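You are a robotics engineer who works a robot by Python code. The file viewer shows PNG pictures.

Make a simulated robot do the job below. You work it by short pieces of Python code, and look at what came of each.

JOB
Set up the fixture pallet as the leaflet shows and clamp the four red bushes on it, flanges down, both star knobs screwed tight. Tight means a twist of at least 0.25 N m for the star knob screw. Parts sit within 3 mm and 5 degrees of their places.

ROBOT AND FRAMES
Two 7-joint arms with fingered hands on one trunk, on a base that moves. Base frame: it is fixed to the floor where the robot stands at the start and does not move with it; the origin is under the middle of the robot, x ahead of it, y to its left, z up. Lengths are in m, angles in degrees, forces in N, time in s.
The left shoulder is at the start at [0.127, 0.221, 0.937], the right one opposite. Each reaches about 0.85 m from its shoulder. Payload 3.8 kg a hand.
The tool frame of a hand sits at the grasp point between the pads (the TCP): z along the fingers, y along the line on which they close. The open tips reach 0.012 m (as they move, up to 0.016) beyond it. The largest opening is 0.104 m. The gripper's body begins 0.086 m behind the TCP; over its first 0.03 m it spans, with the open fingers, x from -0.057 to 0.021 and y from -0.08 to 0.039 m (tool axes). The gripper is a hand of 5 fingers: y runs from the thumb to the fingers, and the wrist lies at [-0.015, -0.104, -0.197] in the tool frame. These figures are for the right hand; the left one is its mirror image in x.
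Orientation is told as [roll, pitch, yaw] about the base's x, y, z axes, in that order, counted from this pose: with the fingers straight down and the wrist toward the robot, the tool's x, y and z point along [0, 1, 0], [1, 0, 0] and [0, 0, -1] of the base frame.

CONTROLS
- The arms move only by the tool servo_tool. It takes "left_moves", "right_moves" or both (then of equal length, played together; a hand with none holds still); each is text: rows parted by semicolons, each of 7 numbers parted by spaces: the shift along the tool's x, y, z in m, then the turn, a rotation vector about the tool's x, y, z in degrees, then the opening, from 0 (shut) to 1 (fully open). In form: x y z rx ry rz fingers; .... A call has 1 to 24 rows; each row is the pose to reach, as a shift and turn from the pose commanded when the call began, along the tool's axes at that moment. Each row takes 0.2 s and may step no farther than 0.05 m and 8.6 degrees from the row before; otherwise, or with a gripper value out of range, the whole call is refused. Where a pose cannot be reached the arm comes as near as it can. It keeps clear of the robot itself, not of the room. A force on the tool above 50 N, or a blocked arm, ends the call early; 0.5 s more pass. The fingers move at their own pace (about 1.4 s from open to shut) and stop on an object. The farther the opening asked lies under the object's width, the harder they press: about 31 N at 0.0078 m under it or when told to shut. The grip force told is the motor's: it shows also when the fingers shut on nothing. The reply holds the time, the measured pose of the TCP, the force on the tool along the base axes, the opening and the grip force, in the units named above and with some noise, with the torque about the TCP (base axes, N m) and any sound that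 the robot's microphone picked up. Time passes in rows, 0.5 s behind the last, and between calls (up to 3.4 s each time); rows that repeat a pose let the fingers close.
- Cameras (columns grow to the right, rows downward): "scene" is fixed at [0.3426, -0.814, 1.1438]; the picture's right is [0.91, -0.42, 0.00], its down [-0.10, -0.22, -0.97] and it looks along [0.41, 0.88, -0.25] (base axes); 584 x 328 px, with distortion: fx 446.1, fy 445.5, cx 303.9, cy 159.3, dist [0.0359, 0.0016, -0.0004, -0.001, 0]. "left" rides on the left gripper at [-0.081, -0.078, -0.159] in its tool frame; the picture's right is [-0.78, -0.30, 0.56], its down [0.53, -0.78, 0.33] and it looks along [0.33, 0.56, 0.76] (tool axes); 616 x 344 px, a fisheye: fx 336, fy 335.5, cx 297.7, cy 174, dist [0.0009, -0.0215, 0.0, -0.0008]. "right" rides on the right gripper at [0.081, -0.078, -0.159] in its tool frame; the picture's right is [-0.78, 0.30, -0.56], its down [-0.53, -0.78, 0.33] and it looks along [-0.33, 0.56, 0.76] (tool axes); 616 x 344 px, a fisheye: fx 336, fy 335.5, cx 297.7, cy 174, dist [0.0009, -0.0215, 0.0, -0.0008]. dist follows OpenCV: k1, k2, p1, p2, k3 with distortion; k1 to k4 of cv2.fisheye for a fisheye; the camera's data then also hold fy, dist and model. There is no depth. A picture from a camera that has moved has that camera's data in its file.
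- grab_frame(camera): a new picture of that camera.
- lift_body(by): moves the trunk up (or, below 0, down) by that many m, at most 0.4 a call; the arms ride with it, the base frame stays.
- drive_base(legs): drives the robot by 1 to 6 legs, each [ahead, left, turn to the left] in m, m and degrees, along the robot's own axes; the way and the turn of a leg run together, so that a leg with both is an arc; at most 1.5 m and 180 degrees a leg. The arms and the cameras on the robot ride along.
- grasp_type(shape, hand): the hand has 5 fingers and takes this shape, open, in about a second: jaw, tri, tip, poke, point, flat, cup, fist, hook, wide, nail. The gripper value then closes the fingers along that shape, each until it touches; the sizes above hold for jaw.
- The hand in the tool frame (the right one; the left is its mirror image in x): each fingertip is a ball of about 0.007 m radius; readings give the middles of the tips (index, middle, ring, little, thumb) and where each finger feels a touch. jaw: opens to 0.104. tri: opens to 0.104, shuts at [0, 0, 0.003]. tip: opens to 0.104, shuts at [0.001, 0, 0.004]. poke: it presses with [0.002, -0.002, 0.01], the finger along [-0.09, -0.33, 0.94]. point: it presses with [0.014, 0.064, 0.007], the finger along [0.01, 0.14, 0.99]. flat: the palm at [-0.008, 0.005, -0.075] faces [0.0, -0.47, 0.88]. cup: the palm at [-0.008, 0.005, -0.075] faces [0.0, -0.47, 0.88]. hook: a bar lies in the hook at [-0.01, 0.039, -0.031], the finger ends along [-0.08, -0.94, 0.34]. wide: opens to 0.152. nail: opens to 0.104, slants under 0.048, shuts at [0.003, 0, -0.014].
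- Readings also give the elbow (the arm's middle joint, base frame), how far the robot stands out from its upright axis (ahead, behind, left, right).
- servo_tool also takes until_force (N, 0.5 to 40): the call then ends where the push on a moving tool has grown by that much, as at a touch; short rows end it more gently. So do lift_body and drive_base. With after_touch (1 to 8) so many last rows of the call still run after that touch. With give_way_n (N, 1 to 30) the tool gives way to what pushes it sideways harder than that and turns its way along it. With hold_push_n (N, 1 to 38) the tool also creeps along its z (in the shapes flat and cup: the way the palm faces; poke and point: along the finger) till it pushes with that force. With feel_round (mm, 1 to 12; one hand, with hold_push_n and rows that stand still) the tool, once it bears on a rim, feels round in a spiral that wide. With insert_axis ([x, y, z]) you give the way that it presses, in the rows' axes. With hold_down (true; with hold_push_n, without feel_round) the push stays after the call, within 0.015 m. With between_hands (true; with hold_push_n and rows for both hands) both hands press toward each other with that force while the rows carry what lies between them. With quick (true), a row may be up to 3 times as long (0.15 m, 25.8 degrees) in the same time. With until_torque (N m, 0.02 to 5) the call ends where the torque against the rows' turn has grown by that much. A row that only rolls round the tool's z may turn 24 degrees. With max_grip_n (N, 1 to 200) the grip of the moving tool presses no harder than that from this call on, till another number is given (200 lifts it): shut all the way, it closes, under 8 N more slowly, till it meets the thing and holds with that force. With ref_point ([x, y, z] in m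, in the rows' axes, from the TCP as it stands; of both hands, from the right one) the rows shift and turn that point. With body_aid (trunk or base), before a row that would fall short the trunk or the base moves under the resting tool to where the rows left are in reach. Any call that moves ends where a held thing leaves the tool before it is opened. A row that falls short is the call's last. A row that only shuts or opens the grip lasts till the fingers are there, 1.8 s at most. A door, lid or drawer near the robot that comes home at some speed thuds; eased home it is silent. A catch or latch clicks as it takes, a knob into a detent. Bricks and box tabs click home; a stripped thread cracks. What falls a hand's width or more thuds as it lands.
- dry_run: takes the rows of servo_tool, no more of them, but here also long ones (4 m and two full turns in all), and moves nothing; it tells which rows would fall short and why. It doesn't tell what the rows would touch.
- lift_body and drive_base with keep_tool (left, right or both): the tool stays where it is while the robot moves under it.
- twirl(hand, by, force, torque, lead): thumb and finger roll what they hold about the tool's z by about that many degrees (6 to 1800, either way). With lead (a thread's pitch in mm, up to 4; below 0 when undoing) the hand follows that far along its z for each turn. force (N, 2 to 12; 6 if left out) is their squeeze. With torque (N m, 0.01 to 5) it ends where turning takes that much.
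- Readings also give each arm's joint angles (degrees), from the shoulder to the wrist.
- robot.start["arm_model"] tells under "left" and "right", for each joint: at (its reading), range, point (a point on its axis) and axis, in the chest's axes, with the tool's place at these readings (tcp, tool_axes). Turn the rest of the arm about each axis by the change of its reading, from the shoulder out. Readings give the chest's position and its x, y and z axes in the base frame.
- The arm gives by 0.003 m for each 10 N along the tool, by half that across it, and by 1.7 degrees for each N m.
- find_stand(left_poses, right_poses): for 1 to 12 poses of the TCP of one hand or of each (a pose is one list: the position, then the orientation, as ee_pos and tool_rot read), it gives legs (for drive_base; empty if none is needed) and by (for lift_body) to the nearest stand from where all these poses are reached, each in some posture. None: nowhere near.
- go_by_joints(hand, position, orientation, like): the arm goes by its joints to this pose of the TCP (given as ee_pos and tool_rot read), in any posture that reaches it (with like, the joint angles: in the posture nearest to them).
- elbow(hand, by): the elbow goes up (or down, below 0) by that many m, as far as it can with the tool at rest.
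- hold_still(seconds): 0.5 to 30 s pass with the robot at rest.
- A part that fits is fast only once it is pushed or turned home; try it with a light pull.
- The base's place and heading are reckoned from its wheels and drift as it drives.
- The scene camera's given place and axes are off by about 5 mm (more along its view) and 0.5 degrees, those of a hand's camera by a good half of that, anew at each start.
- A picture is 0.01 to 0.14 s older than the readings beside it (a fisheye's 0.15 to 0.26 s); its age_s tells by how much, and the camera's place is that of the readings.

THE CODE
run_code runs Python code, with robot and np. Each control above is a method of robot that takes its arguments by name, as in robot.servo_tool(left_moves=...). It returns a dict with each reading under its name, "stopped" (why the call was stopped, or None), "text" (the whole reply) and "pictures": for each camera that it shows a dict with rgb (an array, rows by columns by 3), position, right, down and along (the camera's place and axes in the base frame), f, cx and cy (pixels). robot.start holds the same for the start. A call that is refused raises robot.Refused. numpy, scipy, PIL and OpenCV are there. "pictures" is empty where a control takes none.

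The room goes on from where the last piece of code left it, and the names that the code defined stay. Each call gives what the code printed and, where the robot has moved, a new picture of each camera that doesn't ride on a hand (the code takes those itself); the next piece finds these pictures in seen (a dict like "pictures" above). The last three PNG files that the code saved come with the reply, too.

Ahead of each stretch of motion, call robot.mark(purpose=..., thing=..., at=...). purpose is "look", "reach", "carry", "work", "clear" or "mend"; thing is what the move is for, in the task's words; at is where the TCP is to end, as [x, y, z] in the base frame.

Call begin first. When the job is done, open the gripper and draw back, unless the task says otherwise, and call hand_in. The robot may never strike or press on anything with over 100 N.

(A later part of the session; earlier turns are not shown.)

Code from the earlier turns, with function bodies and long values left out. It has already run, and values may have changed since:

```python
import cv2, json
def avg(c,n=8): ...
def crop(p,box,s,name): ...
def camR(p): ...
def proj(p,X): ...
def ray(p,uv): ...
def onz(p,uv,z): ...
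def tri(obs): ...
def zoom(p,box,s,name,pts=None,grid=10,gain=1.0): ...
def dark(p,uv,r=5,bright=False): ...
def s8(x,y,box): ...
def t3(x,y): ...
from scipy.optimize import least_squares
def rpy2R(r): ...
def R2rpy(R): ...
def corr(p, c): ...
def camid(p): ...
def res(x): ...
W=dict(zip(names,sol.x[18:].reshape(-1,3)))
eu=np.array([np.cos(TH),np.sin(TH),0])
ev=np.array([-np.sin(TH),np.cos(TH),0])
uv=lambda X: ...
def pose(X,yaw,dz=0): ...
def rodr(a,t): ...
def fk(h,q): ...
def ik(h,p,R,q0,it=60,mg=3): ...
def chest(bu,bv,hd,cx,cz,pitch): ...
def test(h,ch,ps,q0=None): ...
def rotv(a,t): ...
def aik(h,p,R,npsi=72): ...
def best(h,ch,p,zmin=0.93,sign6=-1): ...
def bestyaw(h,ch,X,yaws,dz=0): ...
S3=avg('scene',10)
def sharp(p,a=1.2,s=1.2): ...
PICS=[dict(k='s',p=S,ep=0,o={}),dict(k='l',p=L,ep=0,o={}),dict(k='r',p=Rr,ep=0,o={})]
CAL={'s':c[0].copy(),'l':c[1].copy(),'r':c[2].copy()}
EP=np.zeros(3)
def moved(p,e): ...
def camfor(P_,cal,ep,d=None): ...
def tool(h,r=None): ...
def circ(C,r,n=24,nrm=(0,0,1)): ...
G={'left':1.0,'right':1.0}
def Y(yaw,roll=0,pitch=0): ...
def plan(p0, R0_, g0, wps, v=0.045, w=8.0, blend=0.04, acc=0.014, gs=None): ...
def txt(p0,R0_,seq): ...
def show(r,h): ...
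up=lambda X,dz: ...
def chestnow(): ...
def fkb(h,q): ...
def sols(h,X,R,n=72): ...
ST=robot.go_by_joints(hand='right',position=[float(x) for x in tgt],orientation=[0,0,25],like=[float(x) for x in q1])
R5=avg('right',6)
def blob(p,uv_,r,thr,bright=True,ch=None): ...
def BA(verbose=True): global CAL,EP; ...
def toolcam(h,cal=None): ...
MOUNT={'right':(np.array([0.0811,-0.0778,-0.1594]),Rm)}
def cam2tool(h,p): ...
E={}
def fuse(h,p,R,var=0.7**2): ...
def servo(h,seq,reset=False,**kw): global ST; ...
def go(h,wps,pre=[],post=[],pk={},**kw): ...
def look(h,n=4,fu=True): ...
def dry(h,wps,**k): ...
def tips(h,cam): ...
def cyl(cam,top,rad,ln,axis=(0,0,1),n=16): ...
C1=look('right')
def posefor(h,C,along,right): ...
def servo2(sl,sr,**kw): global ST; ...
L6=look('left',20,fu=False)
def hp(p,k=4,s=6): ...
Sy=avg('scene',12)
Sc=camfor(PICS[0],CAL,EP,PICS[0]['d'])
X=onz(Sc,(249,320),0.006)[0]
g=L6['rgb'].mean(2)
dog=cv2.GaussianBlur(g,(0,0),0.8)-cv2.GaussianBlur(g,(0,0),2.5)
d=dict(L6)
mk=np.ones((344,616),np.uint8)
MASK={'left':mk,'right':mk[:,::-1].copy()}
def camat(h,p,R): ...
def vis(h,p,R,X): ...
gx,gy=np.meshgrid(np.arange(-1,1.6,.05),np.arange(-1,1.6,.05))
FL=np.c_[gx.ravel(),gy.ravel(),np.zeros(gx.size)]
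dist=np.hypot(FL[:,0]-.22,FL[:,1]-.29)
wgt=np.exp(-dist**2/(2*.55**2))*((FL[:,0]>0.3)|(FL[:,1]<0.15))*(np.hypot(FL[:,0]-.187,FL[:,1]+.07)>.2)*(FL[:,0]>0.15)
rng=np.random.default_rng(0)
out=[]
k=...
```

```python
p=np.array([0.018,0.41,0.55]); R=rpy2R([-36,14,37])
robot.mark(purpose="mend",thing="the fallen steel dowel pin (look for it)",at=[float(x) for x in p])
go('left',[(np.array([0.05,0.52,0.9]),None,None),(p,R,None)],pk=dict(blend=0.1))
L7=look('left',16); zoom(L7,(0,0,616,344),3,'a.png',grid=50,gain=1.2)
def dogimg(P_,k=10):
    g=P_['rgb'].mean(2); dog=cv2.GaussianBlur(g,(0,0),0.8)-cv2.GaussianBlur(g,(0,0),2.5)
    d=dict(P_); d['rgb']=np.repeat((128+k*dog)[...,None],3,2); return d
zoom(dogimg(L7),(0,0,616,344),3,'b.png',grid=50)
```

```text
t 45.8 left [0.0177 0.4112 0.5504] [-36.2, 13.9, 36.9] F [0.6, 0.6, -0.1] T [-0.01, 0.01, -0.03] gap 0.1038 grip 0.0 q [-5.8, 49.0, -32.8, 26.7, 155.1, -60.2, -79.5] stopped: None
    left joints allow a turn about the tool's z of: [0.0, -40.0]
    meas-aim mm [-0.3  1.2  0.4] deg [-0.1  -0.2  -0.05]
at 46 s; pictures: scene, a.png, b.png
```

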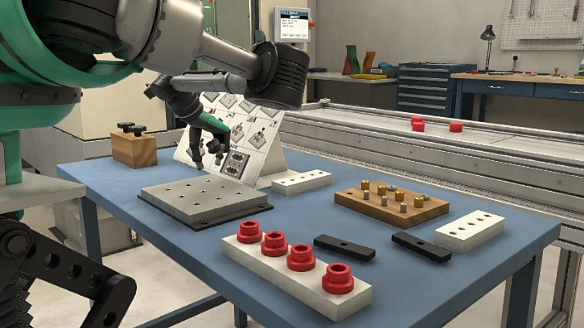

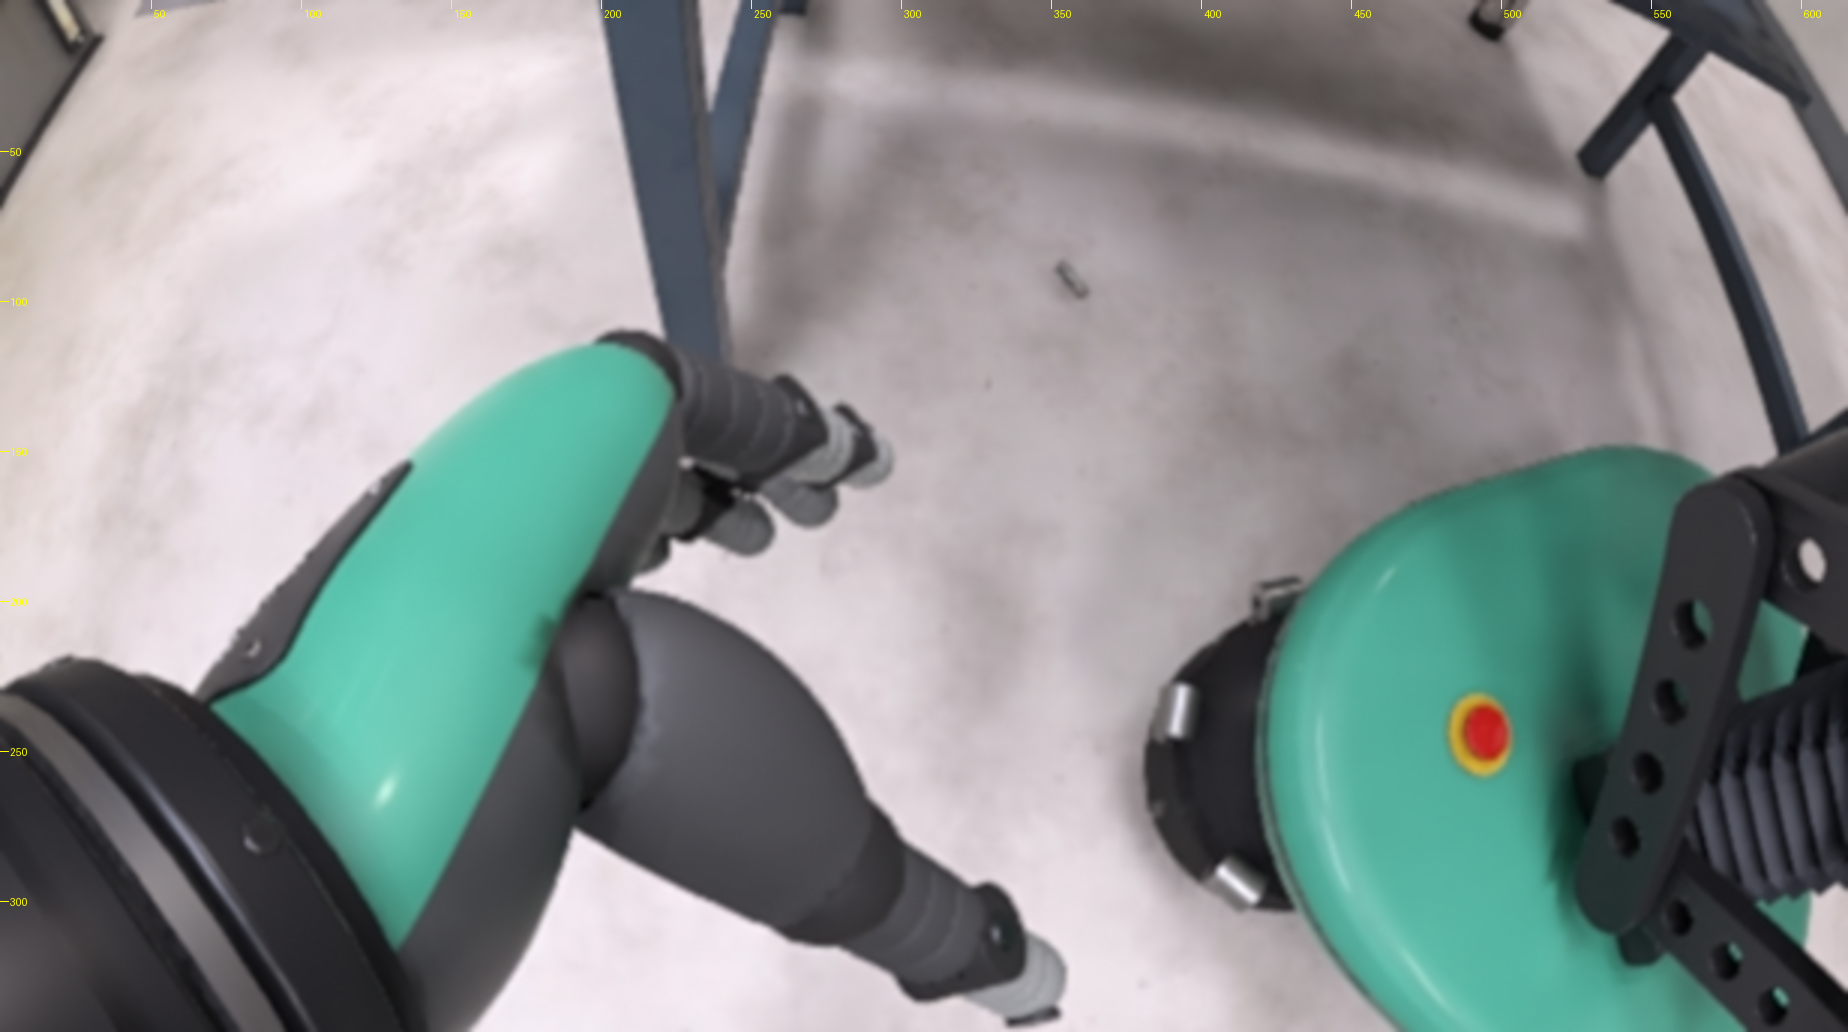

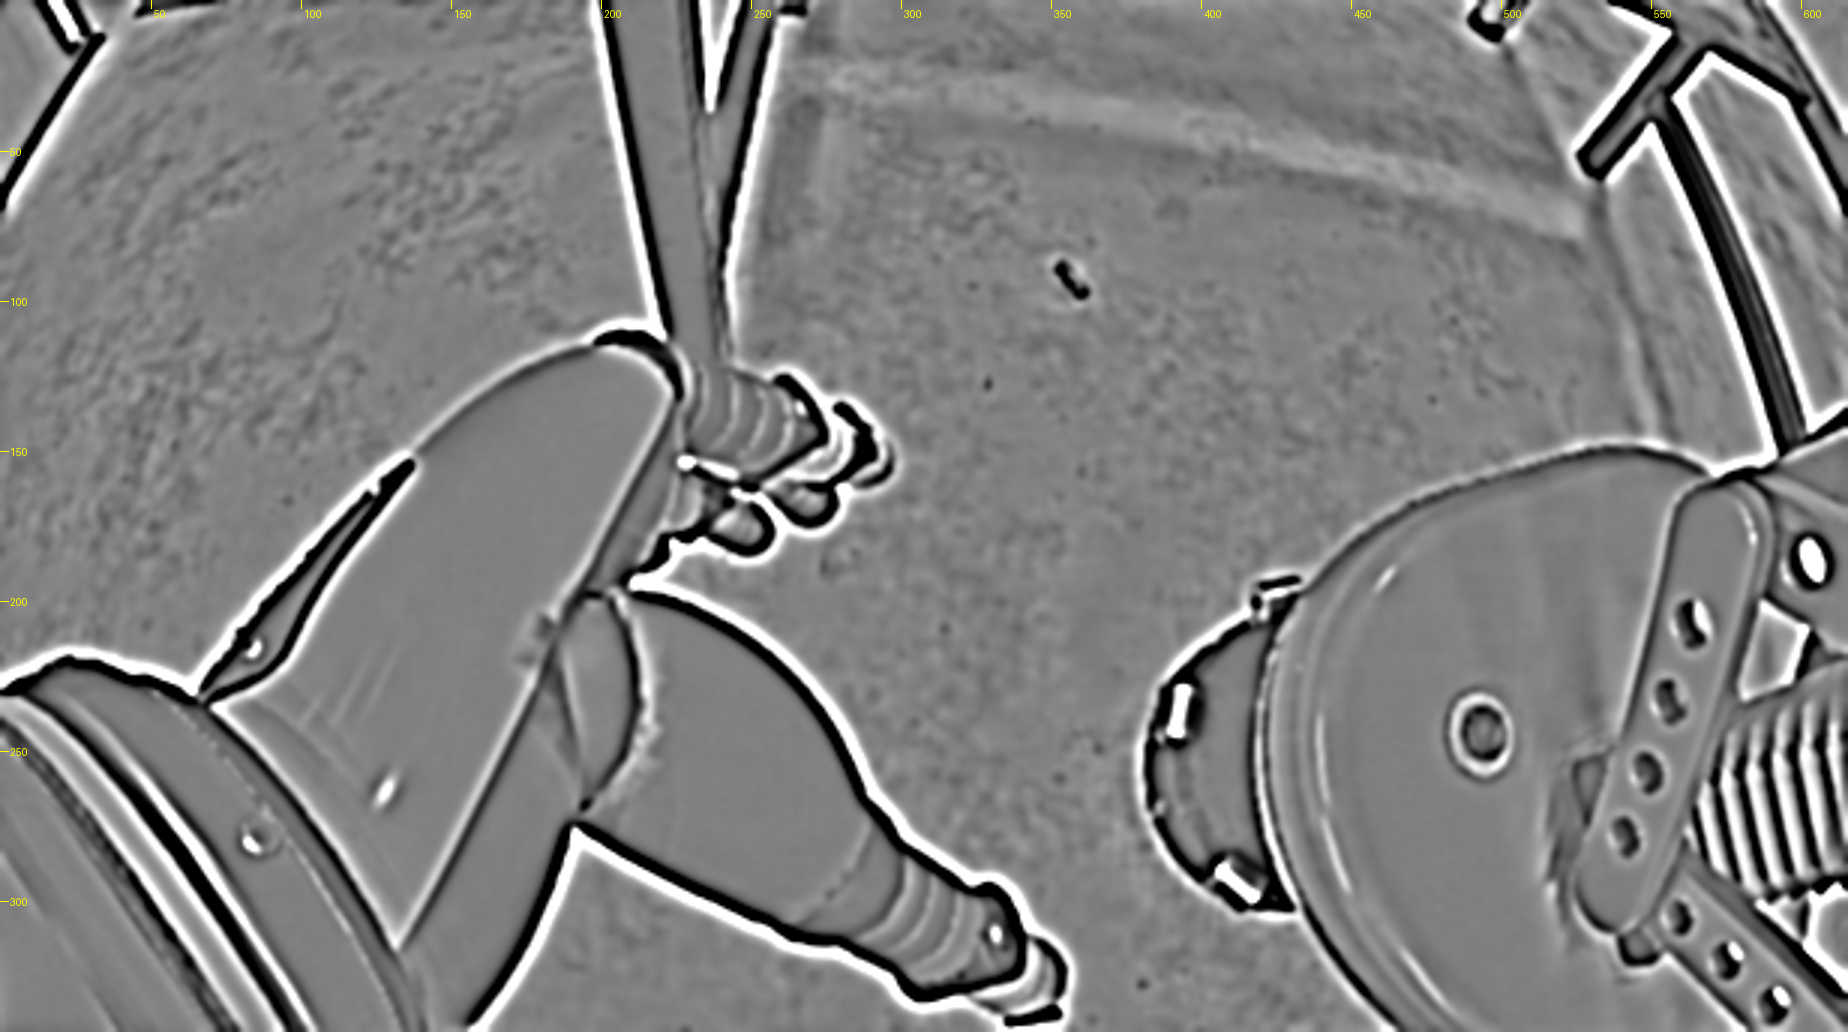

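```python
ends=onz(L7,[(352.5,87.5),(361,98)],0.006); print(ends,[uv(e) for e in ends],np.linalg.norm(ends[0]-ends[1]))
DF=ends.mean(0); print(DF,uv(DF))
for nm,px in [('leg back right',(531,58)),('leg back left',(263,4)),('conv leg',(497,12))]: X=onz(L7,px,0)[0]; print(nm,X,uv(X))
X=onz(L6,(308,222),0)[0]; print('front left leg',X,uv(X))
zoom(L7,(335,75,380,110),20,'a.png',gain=1.2)
# lowest reach, asked of the robot itself
pl,Rl=E['left']
for z in (0.14,0.10,0.08,0.06,0.04,0.02):
    X=np.array([0.187,-0.071,0])+rodr(np.array([0,0,1.]),np.radians(35.6))@np.array([0.15,0.42,z])
    print(z,robot.dry_run(left_moves=txt(pl,Rl,[(X,rpy2R([14,28,35.6]),1.0)]))['text'].split('\n')[0])
```

```text
[[0.5776 0.4112 0.006 ]
 [0.5528 0.3794 0.006 ]] [array([0.6734, 0.222 , 0.006 ]), array([0.6402, 0.199 , 0.006 ])] 0.04032636110706571
[0.5652 0.3953 0.006 ] [0.6568 0.2105 0.006 ]
leg back right [ 1.1231 -0.2482  0.    ] [ 0.9994 -0.5692  0.    ]
leg back left [0.8134 0.786  0.    ] [1.0094 0.5103 0.    ]
conv leg [ 1.3357 -0.086   0.    ] [ 1.2505 -0.4771  0.    ]
front left leg [0.2976 0.6206 0.    ] [0.4678 0.5049 0.    ]
0.14 left hand would fall short: row 1 (row 1: the arm is stretched; short by 0.389 m and 49.0 degrees; the last pose is in reach with the trunk moved by -0.25 m; with body_aid the robot looks for a place from which the rows are in reach)
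0.1 left hand would fall short: row 1 (row 1: the arm is stretched; short by 0.432 m and 49.0 degrees; the last pose is in reach with the trunk moved by -0.25 m; with body_aid the robot looks for a place from which the rows are in reach)
0.08 left hand would fall short: row 1 (row 1: the arm is stretched; short by 0.453 m and 50.0 degrees; the last pose is in reach with the trunk moved by -0.25 m; with body_aid the robot looks for a place from which the rows are in reach)
0.06 left hand would fall short: row 1 (row 1: the arm is stretched; short by 0.472 m and 50.0 degrees; no clear posture reaches the last pose from here; with body_aid the robot looks for a place from which the rows are in reach)
0.04 left hand would fall short: row 1 (row 1: the arm is stretched; short by 0.493 m and 50.0 degrees; no clear posture reaches the last pose from here; with body_aid the robot looks for a place from which the rows are in reach)
0.02 left hand would fall short: row 1 (row 1: the arm is stretched; short by 0.516 m and 51.0 degrees; no clear posture reaches the last pose from here; with body_aid the robot looks for a place from which the rows are in reach)
at 46 s; pictures: scene, a.png
```

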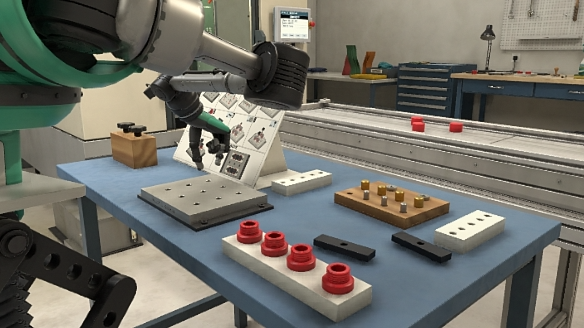

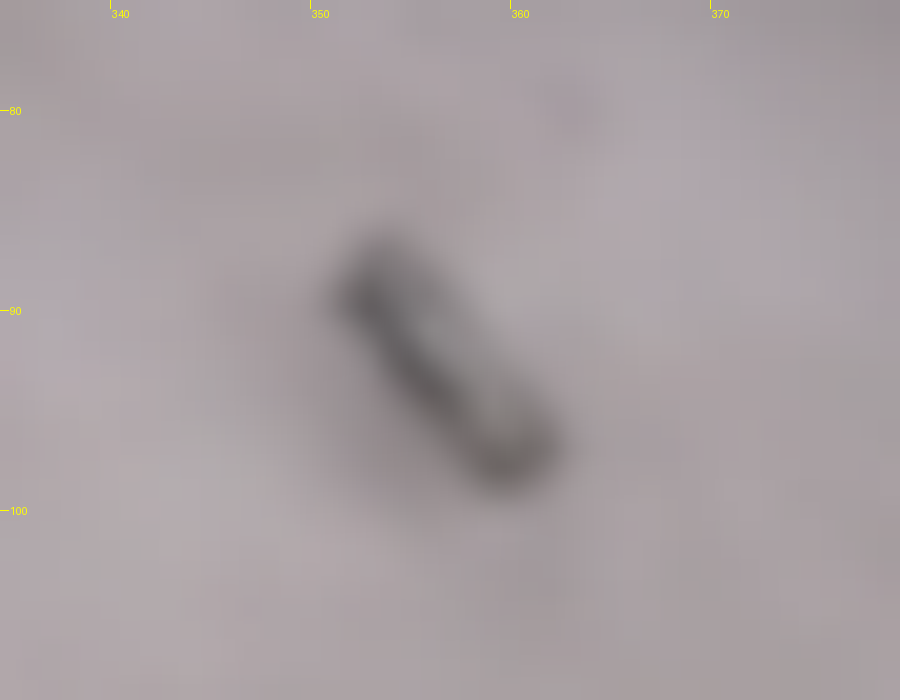

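```python
U=lambda u,v,z: u*eu+v*ev+np.array([0,0,z])
HP=np.array([W[n] for n in W if n[0]=='h']); HP=np.r_[HP,HP+[0,0,0.08]]
out=[]
for i in range(6000):
    p=U(*rng.uniform([0.40,0.24,0.93],[0.62,0.36,1.1])); o_=rng.uniform([-35,-35,-90],[35,25,10]); R=rpy2R(o_)
    C=p+R@MOUNT['left'][0]; w=p+R@np.array([0.015,-0.104,-0.197])
    if uv(C)[1]<0.28 or uv(w)[1]<0.30: continue
    if vis('left',p,R,HP).all(): out.append((np.linalg.norm(C-W['h11'])+0.0008*np.abs(o_[:2]).sum(),p,o_,C))
out.sort(key=lambda t:t[0]); k=0
for s,p,o_,C in out:
    b=best('left',chestnow(),list(p)+list(o_))
    if b[0]<15: continue
    print(round(s,3),uv(p).round(3),o_.round(),uv(C).round(3),round(b[0]),b[1].round()); k+=1
    if k>7: break
```

```text
0.455 [0.608 0.277 0.93 ] [-23. -12.  -3.] [0.498 0.306 1.089] 52 [ 52.  58. -47.  82. 112. -57. -31.]
0.457 [0.567 0.273 0.939] [-27.   4.   9.] [0.502 0.284 1.122] 52 [ 59.  66. -57.  92. 105. -58.  -3.]
0.458 [0.556 0.273 0.97 ] [ -4. -21. -14.] [0.406 0.281 1.095] 38 [ 18.  59.  -7. 106.  98. -57. -38.]
0.459 [0.58  0.268 0.993] [  5. -32. -20.] [0.406 0.281 1.081] 38 [ 16.  59.  -7. 106. 107. -47. -52.]
0.466 [0.559 0.273 0.933] [-22. -13.  -6.] [0.446 0.304 1.088] 51 [ 37.  64. -34.  93. 113. -57. -33.]
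0.466 [0.548 0.258 0.952] [ -7. -22. -23.] [0.407 0.299 1.081] 45 [ 24.  58. -15.  99. 109. -64. -50.]
0.469 [0.564 0.251 0.994] [  2. -20. -30.] [0.413 0.286 1.113] 42 [ 31.  58. -16. 102. 104. -65. -50.]
0.471 [0.565 0.257 0.965] [-16. -17. -14.] [0.438 0.293 1.109] 48 [ 32.  57. -20.  96. 105. -65. -36.]
at 46 s; pictures: none, as the robot has not moved
```

```python
robot.mark(purpose="reach",thing="steel dowel pin 2",at=[float(x) for x in up(W['d1'],-0.004)])
ST=robot.grasp_type(shape='tri',hand='right'); G['right']=1.0; print(ST['right_fingertips']); fuse('right',*tool('right'))
LPARK=(U(0.56,0.29,0.98),rpy2R([-8,-18,-16]))
sl=plan(*E['left'],1.0,[(np.array([0.05,0.5,0.93]),rpy2R([-15,5,15]),None),(np.array([0.25,0.45,1.03]),None,None),(*LPARK,None)],blend=0.1,v=0.049,acc=0.02)
sr=plan(*E['right'],1.0,[(up(E['right'][0],0.03),None,0.8),(up(W['d1'],0.06),Y(25),0.33),(up(W['d1'],0.025),None,0.33)])
print(len(sl),len(sr))
print(robot.dry_run(left_moves=txt(*E['left'],sl))['text'].split('\n')[0])
```

```text
[[0.0083, 0.0537, 0.004], [-0.0099, 0.0563, 0.0049], [-0.0252, -0.0064, -0.0549], [-0.0353, -0.0085, -0.0621], [0.0002, -0.0588, 0.0022]]
19 12
every row is in reach
at 47 s; pictures: scene
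```

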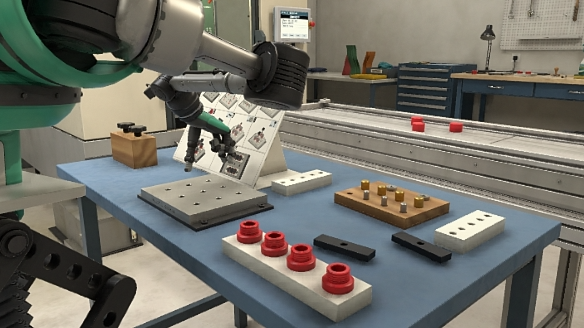

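```python
def holefit(P_,X,rad,rng_=4.0,N=40):
    # subpixel edge of a dark hole, ellipse centre mapped back through the plane
    g=P_['rgb'].mean(2).astype(np.float32); X=np.array(X,float)
    for it in range(3):
        c0=proj(P_,X)[0]; ring=proj(P_,circ(X,rad,N)); pts=[]
        for q in ring:
            d=q-c0; l=np.linalg.norm(d); d/=l; t=np.arange(max(l-rng_,0.5),l+rng_,0.1); xy=c0+np.outer(t,d)
            if xy.min()<0 or xy[:,0].max()>g.shape[1]-1 or xy[:,1].max()>g.shape[0]-1: continue
            v=cv2.remap(g,xy[:,0].astype(np.float32)[None],xy[:,1].astype(np.float32)[None],cv2.INTER_CUBIC)[0]
            gr=np.convolve(np.gradient(v),np.hanning(13)/6,'same'); gr[:6]=0; gr[-6:]=0; i=np.argmax(gr)
            if gr[i]>0.8: pts.append(xy[i])
        if len(pts)<N*0.4: return None
        Q=onz(P_,pts,X[2])[:,:2]
        s=least_squares(lambda a:(np.linalg.norm(Q-a[:2],axis=1)-a[2])*1000,np.r_[X[:2],rad],loss='cauchy',f_scale=0.25,x_scale=0.001)
        X=np.r_[s.x[:2],X[2]]; rad=s.x[2]; rng_=max(2.5,rng_*0.7)
    return X,rad,np.median(np.abs(s.fun)),len(pts)
C4=look('right',6); o={}
for n in ['h22','h12','h21','h20','h11']:
    f=holefit(C4,W[n],0.0066,5)
    if f: print(n,((f[0]-W[n])*1000).round(1),f[1:])
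    if f and f[2]<0.2 and f[3]>34: o[n]=proj(C4,f[0])[0]
zoom(C4,(150,150,450,344),5,'a.png',pts=list(o.values()))
servo2(sl,sr); print(ST['right_fingertips'])
C5=look('right',6); zoom(C5,(190,170,370,310),8,'b.png',pts=tips('right',C5)+cyl(C5,W['d1'],.006,.0195))
L8=look('left',6); zoom(L8,(0,0,616,344),3,'c.png',grid=50,pts=proj(L8,HP[:9]))
```

```text
h22 [-1.8  0.2  0. ] (np.float64(0.006841523901646807), np.float64(0.1729815370957264), 40)
h12 [-2.3  0.2  0. ] (np.float64(0.006374994083036878), np.float64(0.18803245677463534), 40)
h20 [-2.   0.6  0. ] (np.float64(0.006286272453970734), np.float64(0.2099544858416057), 40)
t 57.5 left [0.451  0.4401 0.9799] [-8.2, -17.7, -16.5] F [-0.5, -0.1, -0.5] T [0.01, 0.0, -0.01] gap 0.1039 grip 0.1 q [-53.5, 107.8, 42.9, 96.9, 154.0, -39.5, -65.9] stopped: None
    left joints allow a turn about the tool's z of: [40.0, -50.0]
    right joints allow a turn about the tool's z of: [130.0, -100.0]
t 57.5 right [ 0.8627 -0.0425  0.8648] [-0.1, 0.3, 25.2] F [-0.9, -0.2, -0.5] T [0.01, -0.02, -0.03] gap 0.0331 grip 0.1 q [74.5, 68.6, -85.4, 94.8, 52.1, -49.1, 51.5] stopped: None
    left joints allow a turn about the tool's z of: [40.0, -50.0]
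    right joints allow a turn about the tool's z of: [130.0, -100.0]
[[0.0086, 0.0234, 0.0038], [-0.0092, 0.0237, 0.0041], [-0.0252, -0.0064, -0.0549], [-0.0353, -0.0075, -0.0619], [-0.0003, -0.0255, 0.0032]]
at 57 s; pictures: scene, a.png, b.png, c.png
```

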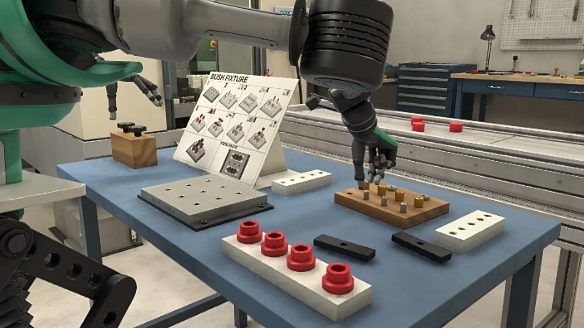

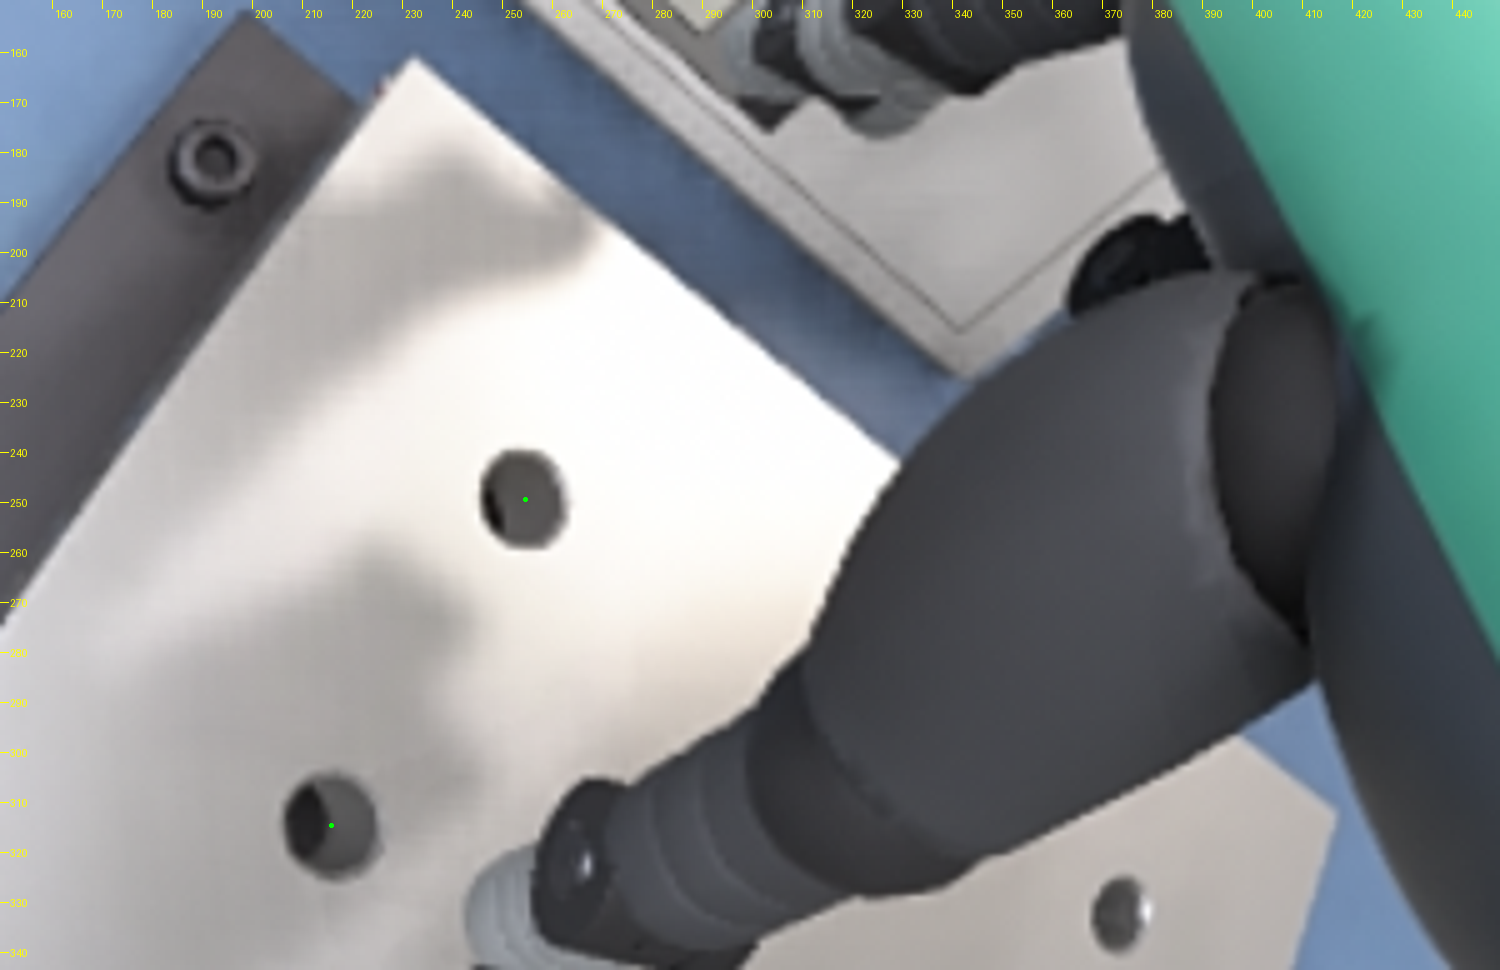

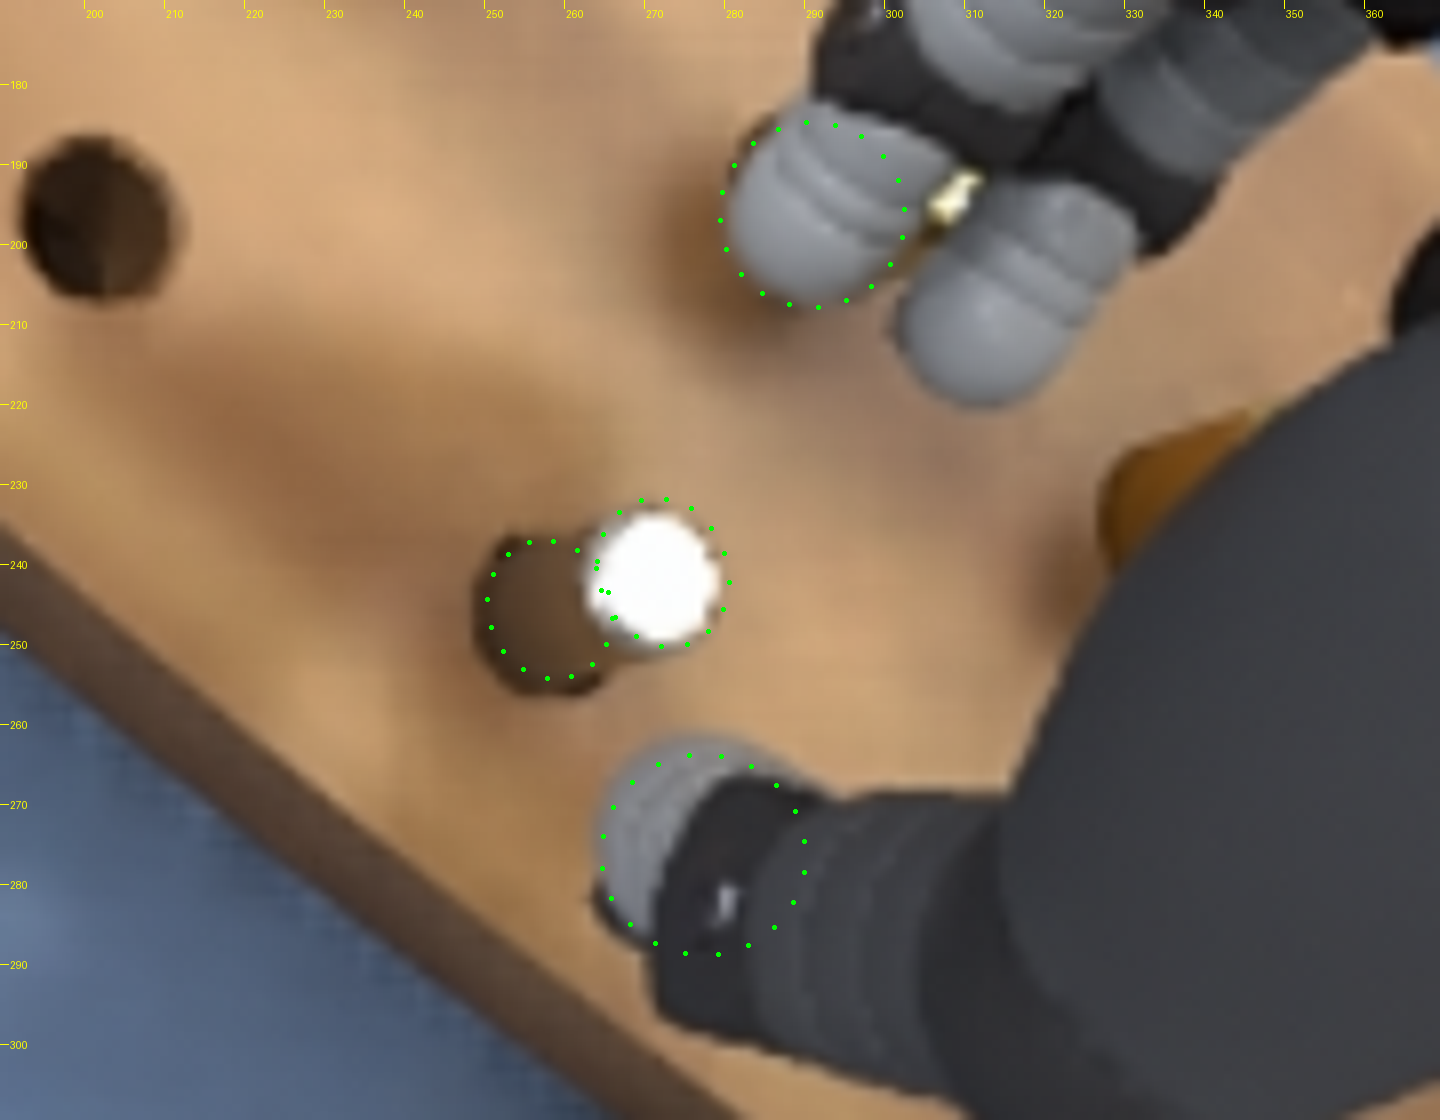

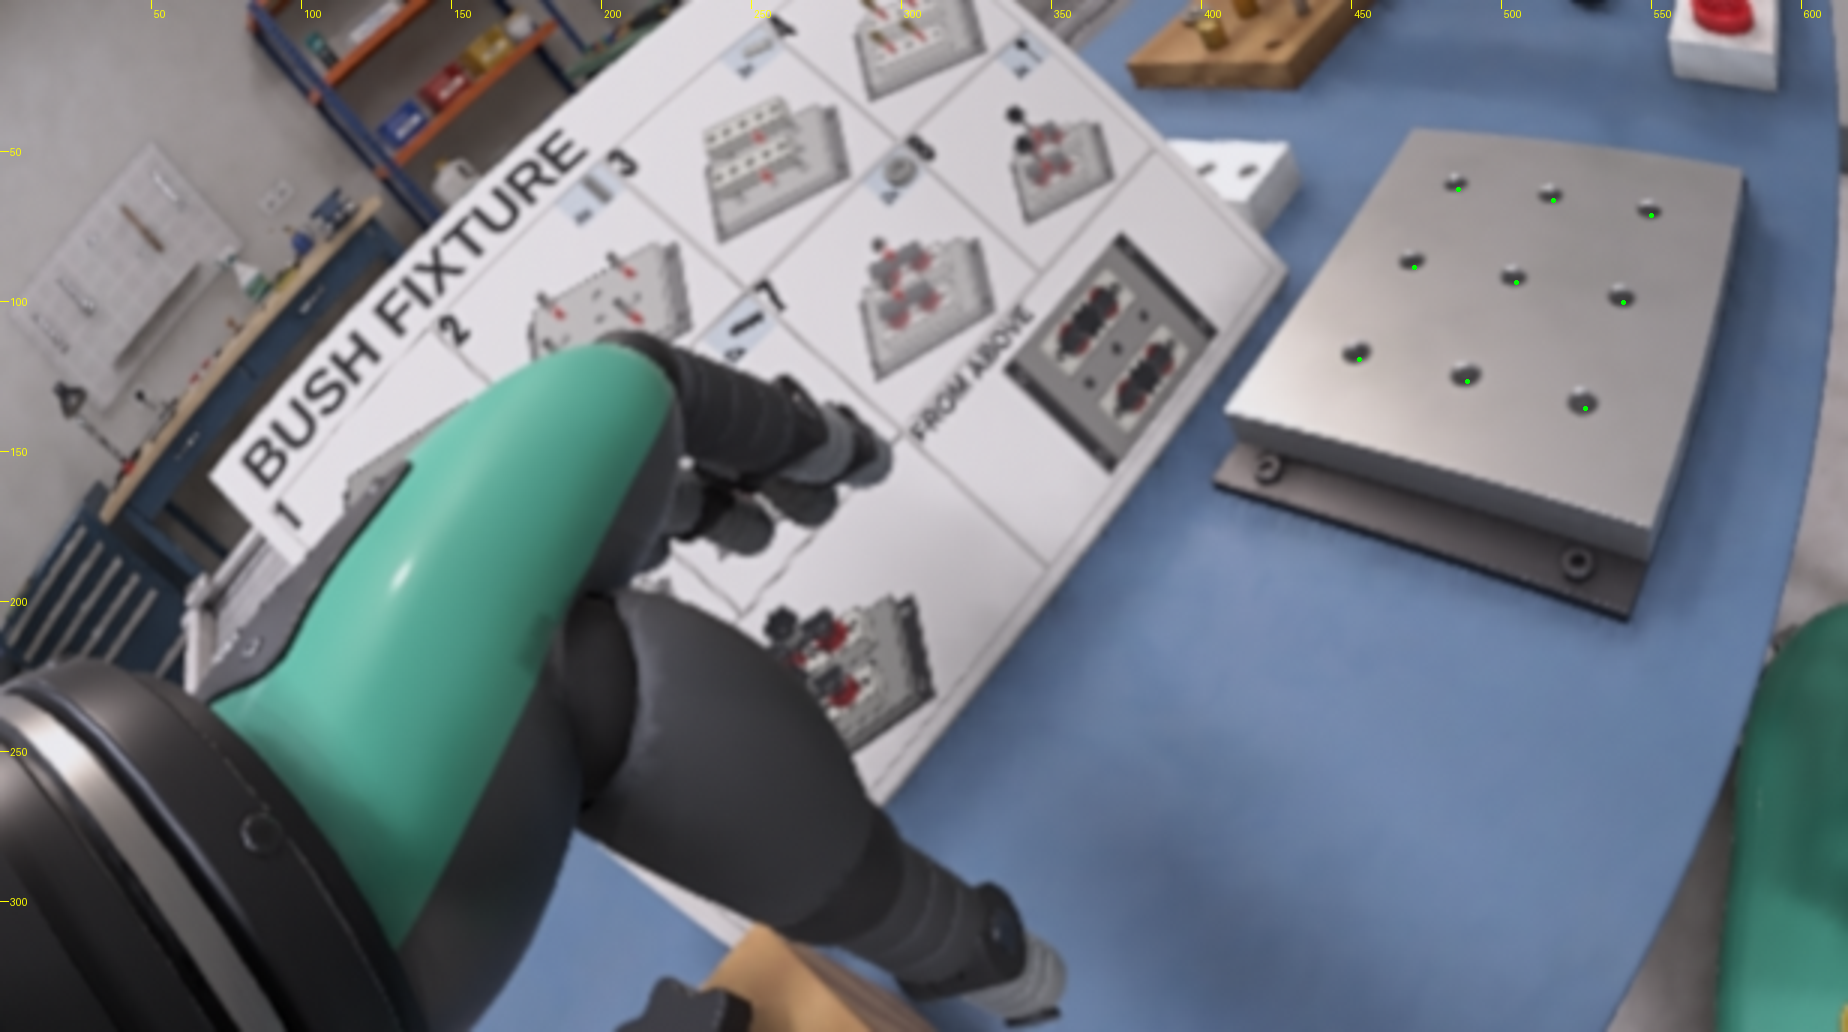

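```python
o['pc11']=np.array([150+414/5-.5,150+57/5-.5]); o['pc10']=np.array([150+1337/5-.5,150+810/5-.5])
PICS.append(dict(k='r',p=C4['raw'],ep=1,o=o))
PICS.append(dict(k='r',p=C5['raw'],ep=1,o={'d1':blob(C5,(271.8,241.2),11,205)}))
PICS.append(dict(k='r',p=C1['raw'],ep=1,o={'d0':np.array([297.8,235.7])}))
o={}
for n,xy in {'h20':(1456,183),'h10':(1550,194),'h00':(1649,209),'h21':(1412,261),'h11':(1514,276),'h01':(1621,296),'h22':(1357,353),'h12':(1465,375),'h02':(1582,401)}.items(): o[n]=t3(*xy)
o['pc10']=t3(1412,130); o['pc00']=t3(1743,168); o['pc11']=t3(1225,411)
PICS.append(dict(k='l',p=L8['raw'],ep=1,o=o))
for P_ in PICS[:5]: P_['o'].pop('wb0',None)
sd=BA()
for n in ['h00','h02','h20','h22','d0','d1','d2','d3']: print(n,W[n],uv(W[n]),(sd[n]*1000).round(1))
C5=look('right',4); d1=onz(C5,blob(C5,(271.8,241.2),11,205),W['d1'][2])[0]; print(d1)
g=np.array([d1[0],d1[1],W['d1'][2]-0.0035])
seq=plan(*E['right'],0.33,[(g,Y(25),0.3)],acc=0.006)+[(g,Y(25),0.0)]
servo('right',seq,max_grip_n=10); print(ST['right_fingertips'])
C6=look('right',2)
ST=robot.hold_still(seconds=2); show(ST,'right'); print(ST['right_fingertips'])
C7=look('right',2)
a=zoom(C6,(240,180,340,290),8,'a.png',pts=cyl(C6,d1,.006,.0195)); b=zoom(C7,(240,180,340,290),8,'b.png',pts=cyl(C7,d1,.006,.0195))
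```

```text
s [ 1.8862 -0.3594  5.3658] [-0.0756  0.6484 -0.1958] sd [2.4 2.3 2.4]
l [ 1.2852  1.8402 -0.083 ] [-0.1451 -0.0793 -0.0128] sd [1.3 1.2 1.2]
r [-0.3219 -0.0806  2.5427] [-0.0964  0.0508  0.1737] sd [1.2 1.3 1.2]
ep [0.3481 3.7195] -0.45970405498655453 rms 0.4338062660647992
0 s 0.28 [('pc00', array([-1. , -0.2])), ('wb1', array([-1.1,  0.6]))] [ 0.1 -0.   0.1] [-0.    0.01 -0.  ]
1 l 0.19 [] [-0.5 -0.2  0.2] [ 0.03 -0.06 -0.02]
2 r 0.15 [] [ 0.3  0.5 -0.3] [-0.03  0.02  0.01]
3 r 0.2 [] [-0.4  0.4 -1.1] [-0.01 -0.03  0.02]
4 l 0.11 [] [ 0.2 -0.6 -0.1] [ 0.01  0.03 -0.02]
5 r 0.17 [] [-0.7 -0.1  1. ] [ 0.01 -0.02 -0.02]
6 r 0.23 [] [ 0.9 -0.3  0.8] [0.   0.03 0.  ]
7 r 0.04 [] [ 0.2 -0.1  0. ] [ 0.    0.01 -0.  ]
8 r 0.1 [] [-0.3 -0.3  0.1] [ 0.01 -0.01  0.  ]
9 l 0.19 [] [ 0.5  1.1 -0.1] [-0.07  0.03  0.05]
h00 [0.5215 0.0716 0.8261] [ 0.5194 -0.0858  0.8261] [1.1 1.3 1.4]
h02 [0.4848 0.194  0.8262] [0.5205 0.042  0.8262] [1.  1.2 1.4]
h20 [0.6208 0.1014 0.8262] [ 0.6231 -0.0867  0.8262] [1.1 1.2 1.5]
h22 [0.5843 0.2237 0.8261] [0.6243 0.0409 0.8261] [1.  1.1 1.4]
d0 [0.8511 0.0073 0.8399] [ 0.8152 -0.2447  0.8399] [1.3 1.4 1.7]
d1 [ 0.8632 -0.041   0.8399] [ 0.8124 -0.2944  0.8399] [1.4 1.4 1.7]
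d2 [ 0.8749 -0.0897  0.8399] [ 0.8093 -0.3444  0.8399] [1.5 1.6 1.7]
d3 [ 0.8862 -0.1373  0.8399] [ 0.806  -0.3933  0.8399] [1.7 1.8 1.7]
[ 0.8627 -0.0409  0.8399]
t 60.1 right [ 0.8625 -0.0415  0.837 ] [0.2, 0.1, 25.1] F [-0.9, 0.8, -0.2] T [-0.02, -0.02, 0.0] gap 0.0029 grip 9.6 q [71.5, 67.1, -86.0, 92.6, 49.1, -45.6, 53.8] stopped: None
    right_touch: [[0.0058, 0.006, 0.0045], [-0.0036, 0.0055, 0.004], -, -, [0.0004, -0.0041, 0.0032]]
    right joints allow a turn about the tool's z of: [130.0, -100.0]
    meas-aim mm [-0.2 -0.6  0.6] deg [0.14 0.18 0.1 ]
[[0.0088, 0.0089, 0.0043], [-0.0093, 0.0075, 0.0036], [-0.0252, -0.0066, -0.0572], [-0.0355, -0.0075, -0.0627], [0.0002, -0.0099, 0.0027]]
t 62.1 right [ 0.8623 -0.042   0.837 ] [0.2, 0.0, 25.1] F [-1.6, -0.7, 0.0] T [-0.01, -0.01, -0.01] gap 0.0028 grip 9.9 q [71.5, 67.2, -86.0, 92.7, 49.1, -45.6, 53.8] stopped: None
    right_mean force: [-0.76, -1.41, -0.1]
    right_touch: [[0.0061, 0.0065, 0.0041], [-0.0042, 0.0047, 0.0034], -, -, [0.0008, -0.0047, 0.0028]]
[[0.0098, 0.0095, 0.0039], [-0.0083, 0.0053, 0.0022], [-0.025, -0.0045, -0.0648], [-0.0376, -0.0064, -0.0709], [0.0008, -0.0096, 0.0027]]
at 62 s; pictures: scene, a.png, b.png
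```

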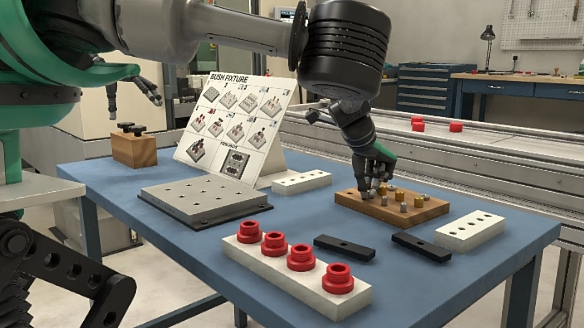

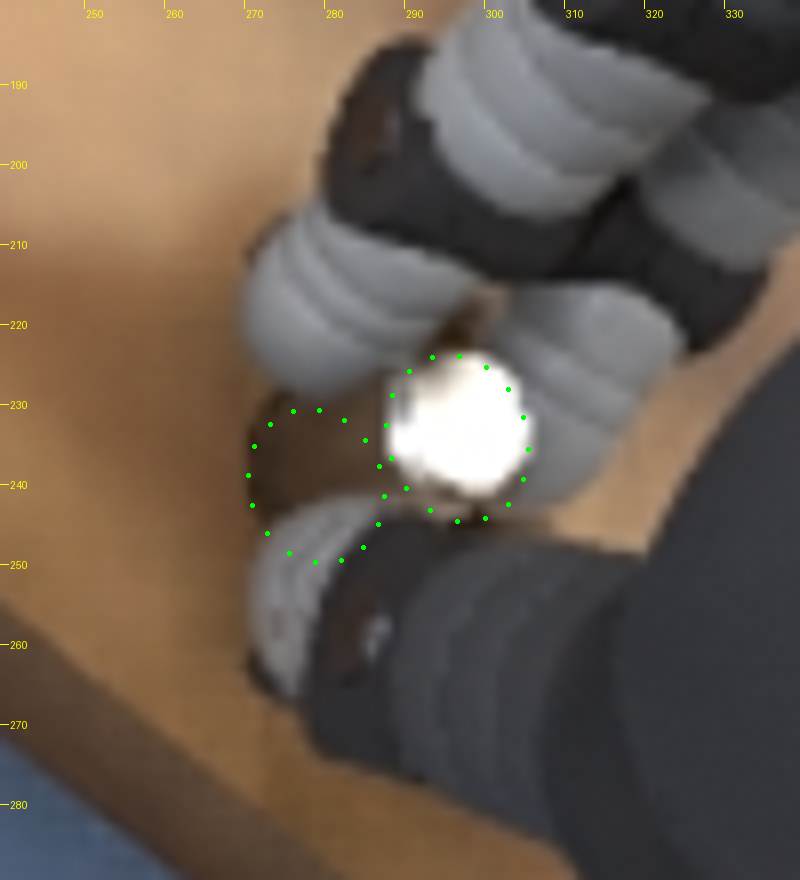

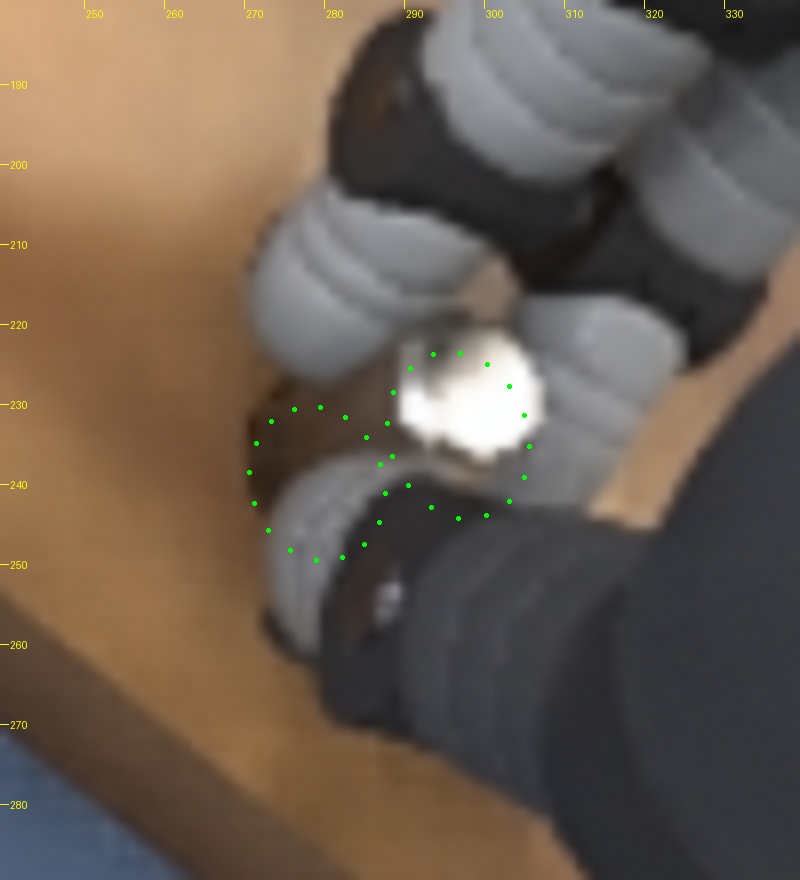

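```python
ST=robot.hold_still(seconds=2); show(ST,'right'); print(ST['right_fingertips']); fuse('right',*tool('right'))
C8=look('right',2)
zoom(C8,(240,180,340,290),8,'a.png',pts=cyl(C8,d1,.006,.0195)+tips('right',C8))
S4=avg('scene',4); zoom(S4,(335,160,400,210),14,'b.png')
```

```text
t 64.1 right [ 0.8623 -0.0418  0.8371] [0.2, 0.1, 25.1] F [-1.1, -0.6, -0.3] T [-0.01, 0.0, 0.02] gap 0.0036 grip 9.7 q [71.5, 67.2, -86.0, 92.6, 49.1, -45.7, 53.8] stopped: None
    right_mean force: [-1.15, -1.24, -0.09]
    right_touch: [[0.0057, 0.0062, 0.0037], [-0.0043, 0.0043, 0.0036], -, -, [0.0, -0.0041, 0.0027]]
[[0.0089, 0.0082, 0.0038], [-0.0083, 0.0053, 0.0022], [-0.0256, -0.004, -0.0647], [-0.0376, -0.0064, -0.0709], [0.0008, -0.0096, 0.0027]]
at 64 s; pictures: scene, a.png, b.png
```

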